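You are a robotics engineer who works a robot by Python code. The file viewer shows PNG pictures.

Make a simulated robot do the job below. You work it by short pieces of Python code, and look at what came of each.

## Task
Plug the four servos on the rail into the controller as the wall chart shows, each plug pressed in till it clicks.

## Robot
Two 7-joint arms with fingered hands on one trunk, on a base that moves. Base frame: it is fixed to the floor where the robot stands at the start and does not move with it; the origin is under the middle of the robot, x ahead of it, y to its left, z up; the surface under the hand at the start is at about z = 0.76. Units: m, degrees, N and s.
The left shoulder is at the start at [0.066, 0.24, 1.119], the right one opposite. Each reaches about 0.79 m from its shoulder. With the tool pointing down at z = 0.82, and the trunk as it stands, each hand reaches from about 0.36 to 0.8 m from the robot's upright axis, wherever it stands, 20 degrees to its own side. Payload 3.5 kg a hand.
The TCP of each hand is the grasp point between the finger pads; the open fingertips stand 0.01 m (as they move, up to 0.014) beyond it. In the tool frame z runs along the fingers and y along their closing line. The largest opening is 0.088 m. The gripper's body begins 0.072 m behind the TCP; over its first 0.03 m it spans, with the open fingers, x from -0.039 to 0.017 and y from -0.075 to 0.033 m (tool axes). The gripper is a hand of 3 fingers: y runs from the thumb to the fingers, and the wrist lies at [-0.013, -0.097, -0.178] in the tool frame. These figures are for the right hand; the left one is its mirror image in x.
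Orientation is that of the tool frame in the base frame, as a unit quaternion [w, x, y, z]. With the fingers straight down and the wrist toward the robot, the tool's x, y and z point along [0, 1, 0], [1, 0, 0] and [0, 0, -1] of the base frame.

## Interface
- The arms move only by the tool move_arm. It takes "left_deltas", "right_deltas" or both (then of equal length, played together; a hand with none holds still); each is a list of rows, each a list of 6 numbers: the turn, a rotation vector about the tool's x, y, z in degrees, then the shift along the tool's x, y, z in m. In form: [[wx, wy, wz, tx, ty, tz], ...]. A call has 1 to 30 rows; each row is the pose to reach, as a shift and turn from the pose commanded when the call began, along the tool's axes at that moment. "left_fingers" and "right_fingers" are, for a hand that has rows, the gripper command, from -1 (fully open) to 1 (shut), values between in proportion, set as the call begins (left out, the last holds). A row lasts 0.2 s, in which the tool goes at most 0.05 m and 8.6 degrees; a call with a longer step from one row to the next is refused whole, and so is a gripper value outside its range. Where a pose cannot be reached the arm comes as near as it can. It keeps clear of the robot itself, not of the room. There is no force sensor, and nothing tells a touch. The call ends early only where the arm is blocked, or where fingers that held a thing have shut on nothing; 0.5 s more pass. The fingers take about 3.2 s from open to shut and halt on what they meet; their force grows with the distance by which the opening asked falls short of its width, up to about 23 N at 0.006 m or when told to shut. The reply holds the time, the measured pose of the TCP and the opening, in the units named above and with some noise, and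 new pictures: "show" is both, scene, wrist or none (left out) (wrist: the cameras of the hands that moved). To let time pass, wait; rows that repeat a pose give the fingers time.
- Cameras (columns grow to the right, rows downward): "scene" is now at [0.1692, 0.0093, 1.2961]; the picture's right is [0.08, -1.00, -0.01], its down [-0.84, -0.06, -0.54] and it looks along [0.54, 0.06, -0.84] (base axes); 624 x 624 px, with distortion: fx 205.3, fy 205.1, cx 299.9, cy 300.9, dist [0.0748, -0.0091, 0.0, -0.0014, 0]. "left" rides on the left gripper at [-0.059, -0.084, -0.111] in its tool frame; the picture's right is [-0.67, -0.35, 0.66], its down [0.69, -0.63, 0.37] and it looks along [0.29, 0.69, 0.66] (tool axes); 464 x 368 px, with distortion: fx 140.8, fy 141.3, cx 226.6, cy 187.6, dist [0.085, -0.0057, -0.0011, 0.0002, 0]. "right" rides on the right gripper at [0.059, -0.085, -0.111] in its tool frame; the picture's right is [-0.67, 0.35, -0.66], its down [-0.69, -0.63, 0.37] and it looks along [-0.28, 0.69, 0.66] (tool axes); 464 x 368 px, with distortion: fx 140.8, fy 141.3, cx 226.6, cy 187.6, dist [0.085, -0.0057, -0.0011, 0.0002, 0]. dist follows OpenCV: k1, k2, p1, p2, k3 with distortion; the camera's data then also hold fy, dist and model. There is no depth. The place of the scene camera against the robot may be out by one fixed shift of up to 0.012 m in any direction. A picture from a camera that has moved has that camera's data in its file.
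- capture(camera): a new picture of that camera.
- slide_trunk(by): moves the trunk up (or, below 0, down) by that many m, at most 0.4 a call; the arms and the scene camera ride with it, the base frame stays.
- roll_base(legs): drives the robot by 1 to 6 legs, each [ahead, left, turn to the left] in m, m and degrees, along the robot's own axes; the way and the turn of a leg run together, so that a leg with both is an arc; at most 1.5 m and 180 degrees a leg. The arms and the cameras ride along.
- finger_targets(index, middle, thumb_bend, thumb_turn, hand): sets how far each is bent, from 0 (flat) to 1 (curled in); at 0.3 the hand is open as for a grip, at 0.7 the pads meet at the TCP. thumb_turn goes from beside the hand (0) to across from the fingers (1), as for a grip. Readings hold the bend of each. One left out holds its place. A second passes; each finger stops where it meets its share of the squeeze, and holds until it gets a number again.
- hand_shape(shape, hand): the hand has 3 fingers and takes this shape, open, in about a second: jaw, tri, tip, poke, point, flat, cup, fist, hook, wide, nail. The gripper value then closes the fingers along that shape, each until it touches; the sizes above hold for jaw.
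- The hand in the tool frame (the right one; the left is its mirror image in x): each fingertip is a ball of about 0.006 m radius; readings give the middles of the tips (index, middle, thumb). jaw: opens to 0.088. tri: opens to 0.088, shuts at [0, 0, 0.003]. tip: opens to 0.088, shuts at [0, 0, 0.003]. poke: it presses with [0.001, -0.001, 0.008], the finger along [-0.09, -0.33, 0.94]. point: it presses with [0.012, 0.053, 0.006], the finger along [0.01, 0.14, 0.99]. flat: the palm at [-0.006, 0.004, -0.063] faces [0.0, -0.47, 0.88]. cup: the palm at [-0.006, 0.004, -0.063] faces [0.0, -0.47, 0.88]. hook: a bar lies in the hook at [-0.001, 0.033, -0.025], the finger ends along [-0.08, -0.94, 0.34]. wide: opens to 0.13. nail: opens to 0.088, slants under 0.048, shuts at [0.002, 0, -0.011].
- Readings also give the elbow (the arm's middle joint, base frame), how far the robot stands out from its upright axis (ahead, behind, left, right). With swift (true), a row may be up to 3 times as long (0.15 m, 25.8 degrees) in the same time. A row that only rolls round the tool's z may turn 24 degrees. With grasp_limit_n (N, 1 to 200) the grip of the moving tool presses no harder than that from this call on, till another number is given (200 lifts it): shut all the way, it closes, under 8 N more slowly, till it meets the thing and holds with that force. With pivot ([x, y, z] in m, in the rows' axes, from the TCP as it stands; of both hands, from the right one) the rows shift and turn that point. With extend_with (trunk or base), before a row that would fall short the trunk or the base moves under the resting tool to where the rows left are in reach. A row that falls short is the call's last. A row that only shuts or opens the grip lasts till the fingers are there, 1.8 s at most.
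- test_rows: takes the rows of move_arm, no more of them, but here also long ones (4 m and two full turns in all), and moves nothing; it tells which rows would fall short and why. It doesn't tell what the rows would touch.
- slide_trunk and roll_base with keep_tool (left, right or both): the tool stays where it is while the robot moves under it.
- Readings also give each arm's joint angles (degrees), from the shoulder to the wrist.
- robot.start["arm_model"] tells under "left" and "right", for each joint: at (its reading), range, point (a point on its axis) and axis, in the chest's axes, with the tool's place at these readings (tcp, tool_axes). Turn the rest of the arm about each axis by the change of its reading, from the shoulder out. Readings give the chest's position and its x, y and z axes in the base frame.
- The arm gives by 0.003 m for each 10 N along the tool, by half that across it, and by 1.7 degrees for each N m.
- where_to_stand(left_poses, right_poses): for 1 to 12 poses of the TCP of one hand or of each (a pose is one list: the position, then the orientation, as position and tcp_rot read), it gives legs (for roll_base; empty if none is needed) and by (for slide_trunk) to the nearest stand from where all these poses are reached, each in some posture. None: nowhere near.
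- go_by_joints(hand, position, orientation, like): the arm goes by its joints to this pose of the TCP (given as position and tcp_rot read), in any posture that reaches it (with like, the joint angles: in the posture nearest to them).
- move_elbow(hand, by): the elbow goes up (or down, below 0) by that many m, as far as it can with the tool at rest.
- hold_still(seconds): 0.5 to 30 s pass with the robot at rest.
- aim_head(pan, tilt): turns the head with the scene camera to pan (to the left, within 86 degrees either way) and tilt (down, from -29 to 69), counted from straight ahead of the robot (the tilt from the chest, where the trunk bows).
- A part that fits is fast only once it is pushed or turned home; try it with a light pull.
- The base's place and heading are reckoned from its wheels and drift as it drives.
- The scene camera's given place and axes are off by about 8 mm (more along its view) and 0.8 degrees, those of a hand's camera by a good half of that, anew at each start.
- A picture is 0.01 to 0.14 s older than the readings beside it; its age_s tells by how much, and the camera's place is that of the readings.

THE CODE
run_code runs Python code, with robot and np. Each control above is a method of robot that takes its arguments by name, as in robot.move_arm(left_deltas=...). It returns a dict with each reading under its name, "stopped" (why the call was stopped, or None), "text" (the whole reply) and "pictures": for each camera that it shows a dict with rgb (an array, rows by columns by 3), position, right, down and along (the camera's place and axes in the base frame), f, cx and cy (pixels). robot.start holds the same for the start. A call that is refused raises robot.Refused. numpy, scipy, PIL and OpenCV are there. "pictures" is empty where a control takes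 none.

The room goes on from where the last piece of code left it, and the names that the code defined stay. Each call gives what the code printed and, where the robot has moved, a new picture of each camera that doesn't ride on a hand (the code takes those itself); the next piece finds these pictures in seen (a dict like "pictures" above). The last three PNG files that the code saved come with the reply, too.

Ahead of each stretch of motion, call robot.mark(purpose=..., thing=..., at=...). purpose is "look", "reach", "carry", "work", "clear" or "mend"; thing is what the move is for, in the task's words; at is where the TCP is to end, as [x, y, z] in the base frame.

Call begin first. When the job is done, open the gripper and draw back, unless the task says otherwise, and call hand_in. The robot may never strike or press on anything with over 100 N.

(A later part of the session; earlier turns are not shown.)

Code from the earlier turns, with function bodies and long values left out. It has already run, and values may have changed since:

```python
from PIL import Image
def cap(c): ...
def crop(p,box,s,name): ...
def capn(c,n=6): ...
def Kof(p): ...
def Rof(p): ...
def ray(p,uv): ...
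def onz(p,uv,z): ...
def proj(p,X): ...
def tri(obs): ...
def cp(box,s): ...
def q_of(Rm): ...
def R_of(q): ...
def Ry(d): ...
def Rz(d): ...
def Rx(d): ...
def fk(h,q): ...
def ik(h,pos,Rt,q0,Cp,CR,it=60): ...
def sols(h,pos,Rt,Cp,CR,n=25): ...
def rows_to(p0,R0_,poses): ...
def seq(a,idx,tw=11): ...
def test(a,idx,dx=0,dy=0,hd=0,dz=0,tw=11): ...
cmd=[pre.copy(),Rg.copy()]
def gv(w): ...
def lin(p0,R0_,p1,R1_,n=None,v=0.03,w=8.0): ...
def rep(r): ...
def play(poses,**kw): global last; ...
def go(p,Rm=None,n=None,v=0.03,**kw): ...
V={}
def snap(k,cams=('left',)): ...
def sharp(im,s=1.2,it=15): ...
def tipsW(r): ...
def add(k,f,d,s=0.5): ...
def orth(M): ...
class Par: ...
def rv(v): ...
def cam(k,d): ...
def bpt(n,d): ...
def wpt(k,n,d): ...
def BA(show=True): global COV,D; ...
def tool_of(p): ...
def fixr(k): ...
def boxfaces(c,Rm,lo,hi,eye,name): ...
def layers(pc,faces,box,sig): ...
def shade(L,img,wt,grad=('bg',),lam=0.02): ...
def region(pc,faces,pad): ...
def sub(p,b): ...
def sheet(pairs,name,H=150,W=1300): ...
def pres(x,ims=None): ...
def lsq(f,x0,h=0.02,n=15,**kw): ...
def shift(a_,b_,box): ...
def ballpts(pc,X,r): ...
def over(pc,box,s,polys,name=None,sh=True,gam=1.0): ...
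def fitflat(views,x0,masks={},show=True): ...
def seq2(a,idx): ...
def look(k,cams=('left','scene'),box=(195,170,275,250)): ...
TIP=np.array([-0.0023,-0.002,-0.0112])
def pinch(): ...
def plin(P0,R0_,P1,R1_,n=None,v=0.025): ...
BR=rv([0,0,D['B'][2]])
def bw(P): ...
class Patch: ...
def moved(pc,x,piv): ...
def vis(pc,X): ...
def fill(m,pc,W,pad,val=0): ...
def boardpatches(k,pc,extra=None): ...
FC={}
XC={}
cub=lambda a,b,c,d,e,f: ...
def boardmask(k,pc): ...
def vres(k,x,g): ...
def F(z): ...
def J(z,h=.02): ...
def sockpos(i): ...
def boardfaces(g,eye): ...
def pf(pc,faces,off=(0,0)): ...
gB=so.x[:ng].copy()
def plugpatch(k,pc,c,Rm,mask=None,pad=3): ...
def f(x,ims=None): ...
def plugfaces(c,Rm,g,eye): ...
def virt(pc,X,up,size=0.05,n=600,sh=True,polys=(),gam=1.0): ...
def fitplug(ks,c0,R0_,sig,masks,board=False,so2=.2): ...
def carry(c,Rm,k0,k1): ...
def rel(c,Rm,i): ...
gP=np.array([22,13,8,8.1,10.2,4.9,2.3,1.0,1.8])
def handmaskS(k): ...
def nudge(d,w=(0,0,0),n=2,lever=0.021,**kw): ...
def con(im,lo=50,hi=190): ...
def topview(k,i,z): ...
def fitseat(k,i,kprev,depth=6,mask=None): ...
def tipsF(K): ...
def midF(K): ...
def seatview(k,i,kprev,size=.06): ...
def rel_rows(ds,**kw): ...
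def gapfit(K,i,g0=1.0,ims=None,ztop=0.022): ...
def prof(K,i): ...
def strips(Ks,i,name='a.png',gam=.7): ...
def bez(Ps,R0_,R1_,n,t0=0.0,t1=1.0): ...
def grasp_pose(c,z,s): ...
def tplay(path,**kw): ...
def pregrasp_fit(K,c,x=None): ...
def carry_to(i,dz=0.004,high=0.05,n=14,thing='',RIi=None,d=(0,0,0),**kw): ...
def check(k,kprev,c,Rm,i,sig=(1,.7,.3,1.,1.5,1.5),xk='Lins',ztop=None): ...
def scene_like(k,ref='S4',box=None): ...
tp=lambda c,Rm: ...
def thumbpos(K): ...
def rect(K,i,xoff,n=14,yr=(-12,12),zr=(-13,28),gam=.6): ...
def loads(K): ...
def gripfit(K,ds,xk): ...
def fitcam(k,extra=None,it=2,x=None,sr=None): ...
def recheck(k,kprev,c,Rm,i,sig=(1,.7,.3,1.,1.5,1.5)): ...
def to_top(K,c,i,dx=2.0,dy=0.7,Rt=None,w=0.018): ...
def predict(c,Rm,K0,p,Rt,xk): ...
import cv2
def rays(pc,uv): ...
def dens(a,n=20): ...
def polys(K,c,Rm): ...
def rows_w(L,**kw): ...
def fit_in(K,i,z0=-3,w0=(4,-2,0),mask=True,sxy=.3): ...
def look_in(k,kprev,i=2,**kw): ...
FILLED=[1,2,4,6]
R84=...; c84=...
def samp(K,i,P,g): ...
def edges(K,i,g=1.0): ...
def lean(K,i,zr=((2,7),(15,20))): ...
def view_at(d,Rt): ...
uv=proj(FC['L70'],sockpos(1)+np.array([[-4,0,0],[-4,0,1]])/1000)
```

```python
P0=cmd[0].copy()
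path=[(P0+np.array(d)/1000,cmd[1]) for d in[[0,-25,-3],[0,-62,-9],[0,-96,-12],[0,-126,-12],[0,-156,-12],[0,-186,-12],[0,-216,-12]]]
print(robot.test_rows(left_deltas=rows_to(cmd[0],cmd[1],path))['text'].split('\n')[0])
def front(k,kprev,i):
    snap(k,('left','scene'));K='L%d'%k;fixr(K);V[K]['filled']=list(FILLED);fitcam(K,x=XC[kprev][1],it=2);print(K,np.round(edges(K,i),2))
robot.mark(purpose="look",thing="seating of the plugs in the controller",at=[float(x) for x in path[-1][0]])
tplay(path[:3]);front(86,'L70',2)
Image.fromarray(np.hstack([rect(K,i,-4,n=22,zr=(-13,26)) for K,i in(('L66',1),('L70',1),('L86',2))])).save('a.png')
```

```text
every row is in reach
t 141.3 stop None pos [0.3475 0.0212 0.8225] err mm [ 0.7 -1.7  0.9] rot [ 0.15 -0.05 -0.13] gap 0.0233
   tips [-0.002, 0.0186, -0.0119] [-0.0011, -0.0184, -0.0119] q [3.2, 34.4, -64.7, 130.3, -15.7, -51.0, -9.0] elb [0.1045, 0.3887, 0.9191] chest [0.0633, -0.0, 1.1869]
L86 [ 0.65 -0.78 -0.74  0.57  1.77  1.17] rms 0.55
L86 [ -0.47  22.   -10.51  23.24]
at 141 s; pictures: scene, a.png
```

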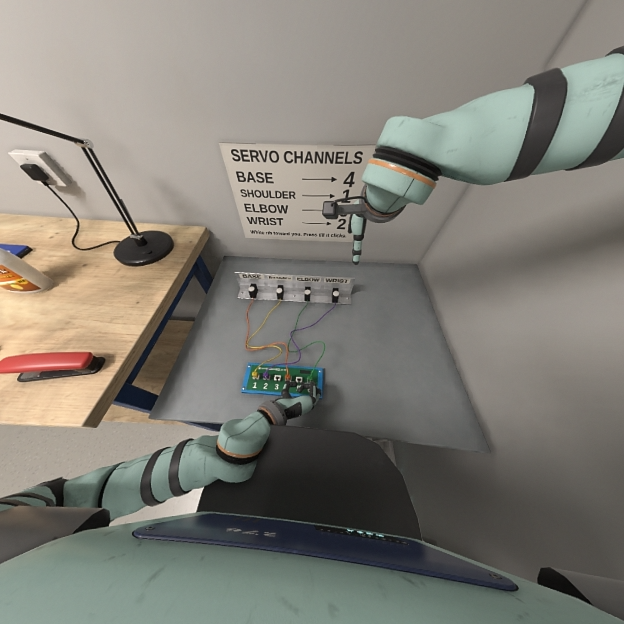

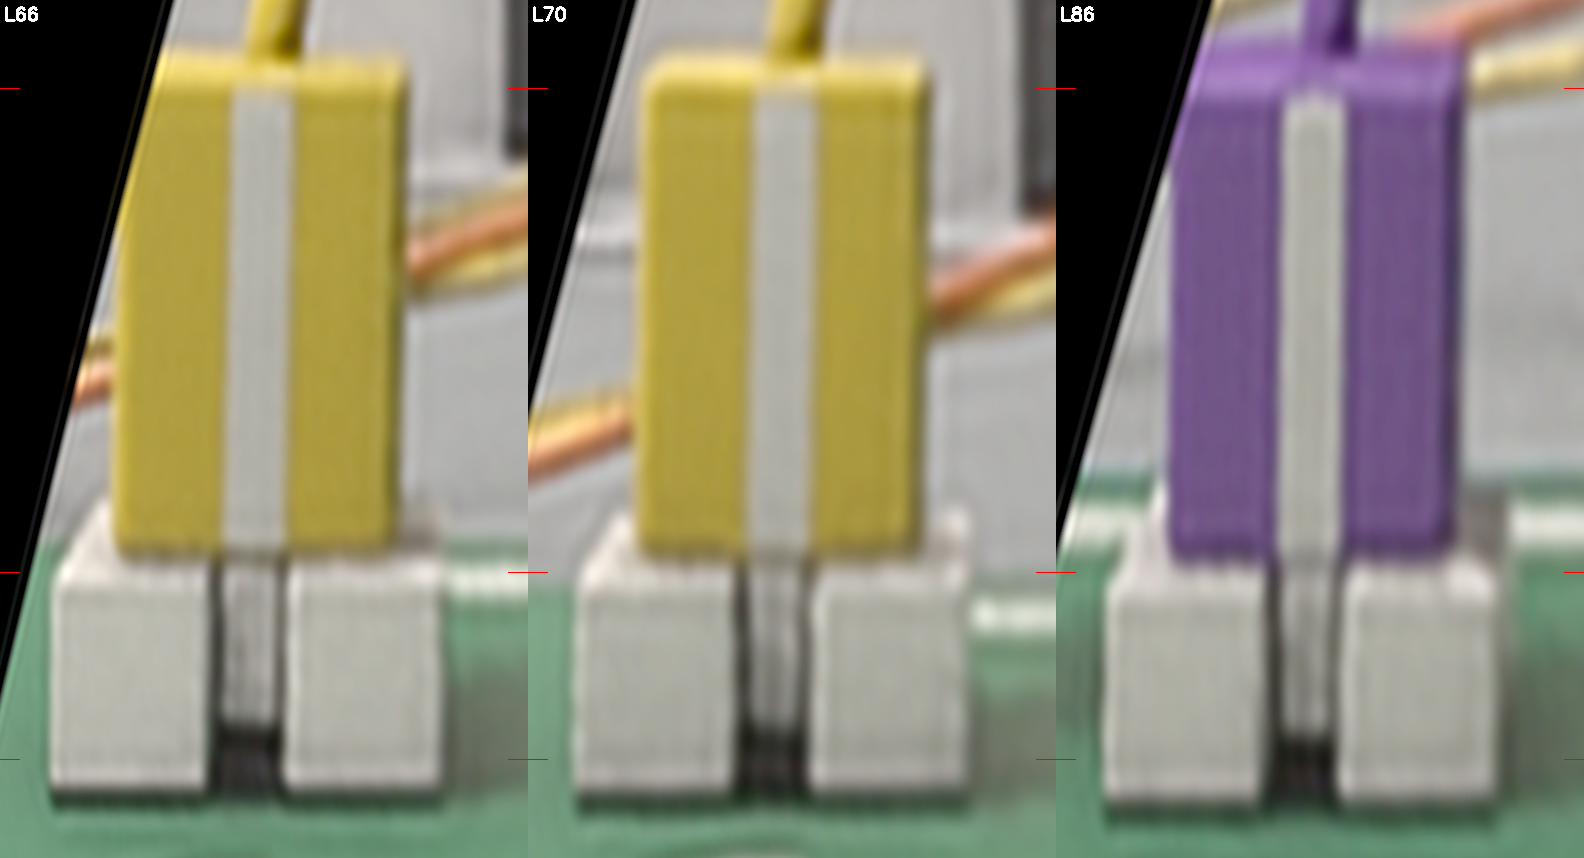

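```python
print(gB,gP)
def edge_at(K,i,ys,z0,z1,sign,ch=None):
    zs=np.arange(z0,z1,.05);P=np.array([[[-4,y,z] for y in ys] for z in zs]);p=samp(K,i,P,1.0).mean(1)
    l=p.sum(1) if ch is None else ch(p);g=np.gradient(l)*sign;j=np.argmax(g);w=np.clip(g-.4*g[j],0,None)*(abs(zs-zs[j])<1.3);return (zs*w).sum()/w.sum()
def seat(K,i):
    d=BR.T@(FC[K]['position']-sockpos(i))*1000;sl=-d[1]/(-d[0]-4)
    ys=np.arange(-4,4,.1);p=samp(K,i,np.array([[[-4,y,z] for y in ys] for z in np.arange(2,5,.3)]),1.0).mean(0).min(1);w=np.clip(p-(p.max()+p.min())/2,0,None);y0=(ys*w).sum()/w.sum()
    side=np.r_[np.arange(-5.3,-2.7,.3),np.arange(2.8,5.4,.3)]+y0
    foot=edge_at(K,i,side,-13,-7,1);rib=edge_at(K,i,y0+np.arange(-.6,.61,.2),-9.3,-5,1);bot=edge_at(K,i,side,-2,3,1,lambda p:p.max(1)-p.min(1))
    t=lambda z:(d[2]-z)/(-d[0]-4)
    return np.array([t(rib),t(bot),y0,foot,rib,bot,rib-foot,bot-foot])
S={n:seat('L%d'%n,1) for n in range(58,71)}
for n in S: print(n,S[n].round(2))
A=np.array(list(S.values()));k1=np.polyfit(A[:,0],A[:,6],1);k2=np.polyfit(A[:,0],A[:,7],1);print(k1,k2)
s=seat('L86',2);print(s.round(2),'vs yellow',s[6]-np.polyval(k1,s[0]),s[7]-np.polyval(k2,s[0]))
```

```text
[ 39.9405 109.7878  11.537    1.6103  33.9009  97.2644   2.      -0.4728  11.43     6.2768   6.4356   8.6144   3.0296   5.4184   1.7652] [22.  13.   8.   8.1 10.2  4.9  2.3  1.   1.8]
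58 [ 0.33  0.26  0.4  -9.73 -6.88  0.94  2.85 10.67]
59 [ 0.32  0.25  0.56 -9.68 -6.9   0.98  2.78 10.66]
60 [ 0.33  0.25  0.61 -9.72 -6.93  0.95  2.8  10.68]
61 [ 0.25  0.18  0.86 -9.65 -6.81  0.96  2.83 10.6 ]
62 [ 0.22  0.15  1.11 -9.69 -6.88  0.81  2.81 10.5 ]
63 [ 0.21  0.14  0.58 -9.39 -6.59  1.03  2.8  10.42]
64 [ 0.19  0.12  1.59 -9.41 -6.69  1.13  2.71 10.53]
65 [ 0.43  0.36  0.2  -9.89 -6.96  0.91  2.93 10.8 ]
66 [ 0.39  0.32  0.49 -9.75 -6.75  1.01  3.   10.77]
67 [  0.37   0.3    1.1  -10.44  -7.51   0.59   2.94  11.03]
68 [  0.3    0.22   0.86 -10.03  -7.13   0.71   2.89  10.74]
69 [ 0.31  0.24  0.75 -9.79 -6.91  0.95  2.87 10.74]
70 [ 0.33  0.27  0.66 -9.81 -6.91  0.95  2.9  10.77]
[0.8351 2.5993] [ 1.7332 10.1507]
[  0.5    0.44   0.52 -10.22  -7.33   0.87   2.9   11.1 ] vs yellow -0.12303586670659028 0.07491229548019085
at 141 s; pictures: none, as the robot has not moved
```

```python
tplay(path[3:5]);front(87,'L86',4)
tplay(path[5:]);front(88,'L87',6)
for K,i in(('L87',4),('L88',6)):
    s=seat(K,i);print(s.round(2),'vs yellow',s[6]-np.polyval(k1,s[0]),s[7]-np.polyval(k2,s[0]))
Image.fromarray(np.hstack([rect(K,i,-4,n=16,zr=(-13,26)) for K,i in(('L65',1),('L86',2),('L87',4),('L88',6))])).save('a.png')
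```

```text
t 142.8 stop None pos [ 0.3461 -0.0365  0.8225] err mm [-0.7  0.6  0.9] rot [ 0.15 -0.05 -0.13] gap 0.0233
   tips [-0.002, 0.0186, -0.0119] [-0.0011, -0.0184, -0.0119] q [4.9, 22.5, -67.5, 124.0, -15.6, -56.3, -11.2] elb [0.1096, 0.331, 0.8947] chest [0.0637, -0.0007, 1.1869]
L87 [ 0.06 -1.57 -1.55  0.6   1.82  1.12] rms 0.53
L87 [ -0.29  23.7  -10.4   23.39]
t 143.7 stop None pos [ 0.3476 -0.0982  0.8226] err mm [ 0.8 -1.1  1. ] rot [ 0.2  -0.21  0.02] gap 0.0233
   tips [-0.002, 0.0186, -0.0119] [-0.0011, -0.0184, -0.0119] q [6.2, 10.8, -69.4, 115.1, -17.6, -59.0, -11.9] elb [0.1168, 0.2698, 0.8825] chest [0.0621, -0.0009, 1.186]
L88 [-3.32 -0.95  1.35  0.69  1.62  0.88] rms 0.67
L88 [ 2.17 26.6  -8.63 23.75]
[  0.51   0.44   0.44 -10.18  -7.25   0.89   2.93  11.06] vs yellow -0.09381388061753038 0.034897547868178336
[ 0.5   0.44  1.62 -8.44 -5.49  2.57  2.95 11.01] vs yellow -0.06535911778419434 -0.0034494319528963757
at 144 s; pictures: scene, a.png
```

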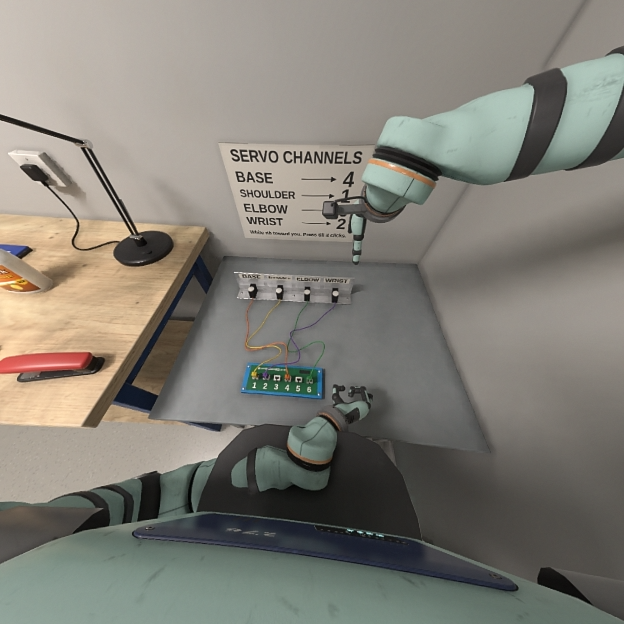

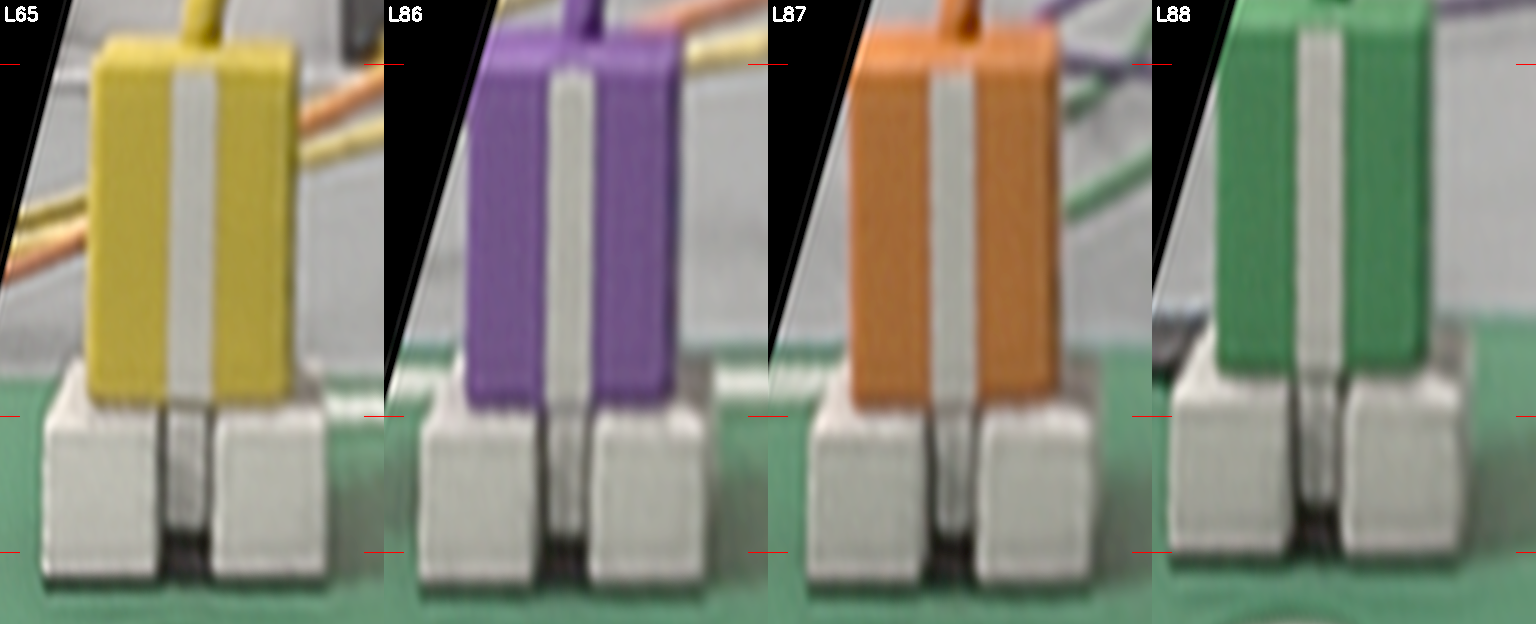

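```python
P0=cmd[0].copy();d=np.array([0.01,0.0,0.10])
robot.mark(purpose="clear",thing="controller",at=[float(x) for x in P0+d])
tplay([(P0+d*s,cmd[1]) for s in(.06,.18,.34,.52,.69,.84,.95,1)],left_fingers=-1.0)
snap(89,('left','scene'))
Image.fromarray(V['S89']['rgb']).crop((200,130,400,410)).resize((1000,1400),Image.LANCZOS).save('a.png')
```

```text
t 145.8 stop None pos [ 0.3569 -0.0972  0.9228] err mm [ 0.1 -0.1  1.2] rot [ 0.1  -0.05 -0.03] gap 0.078
   tips [0.0002, 0.0489, 0.0027] [0.0001, -0.0502, 0.0011] q [8.5, 3.6, -65.5, 128.9, -1.2, -79.9, -20.3] elb [0.1282, 0.234, 0.884] chest [0.0621, -0.0006, 1.1858]
at 148 s; pictures: scene, a.png
```

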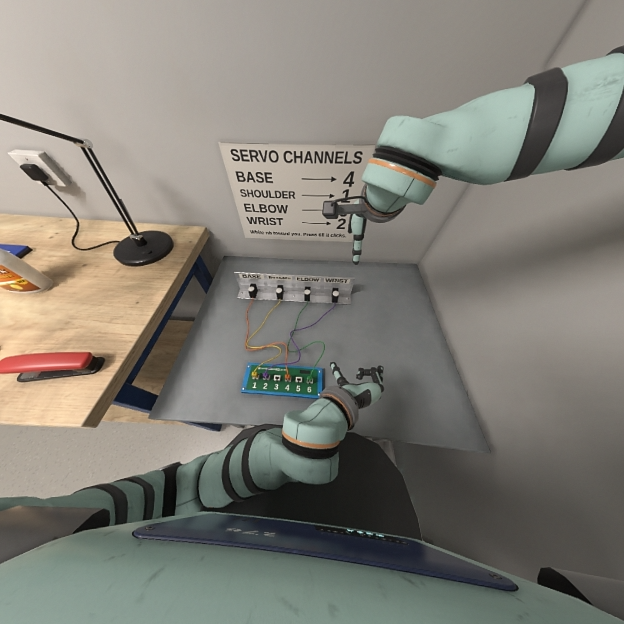

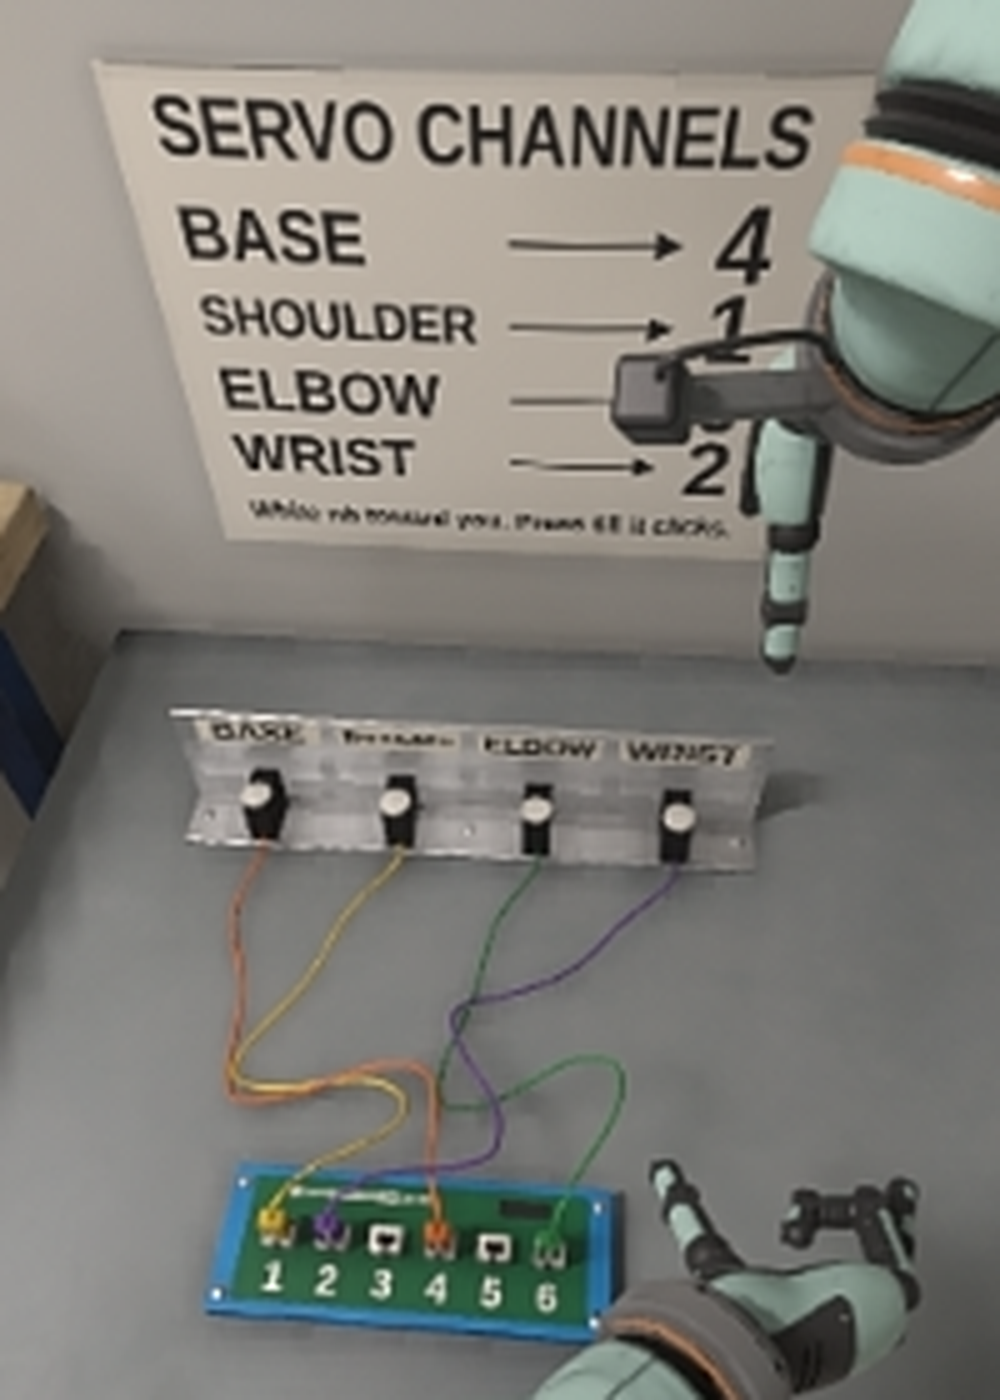

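Request:
hand_in()

```text
Handed in.
```

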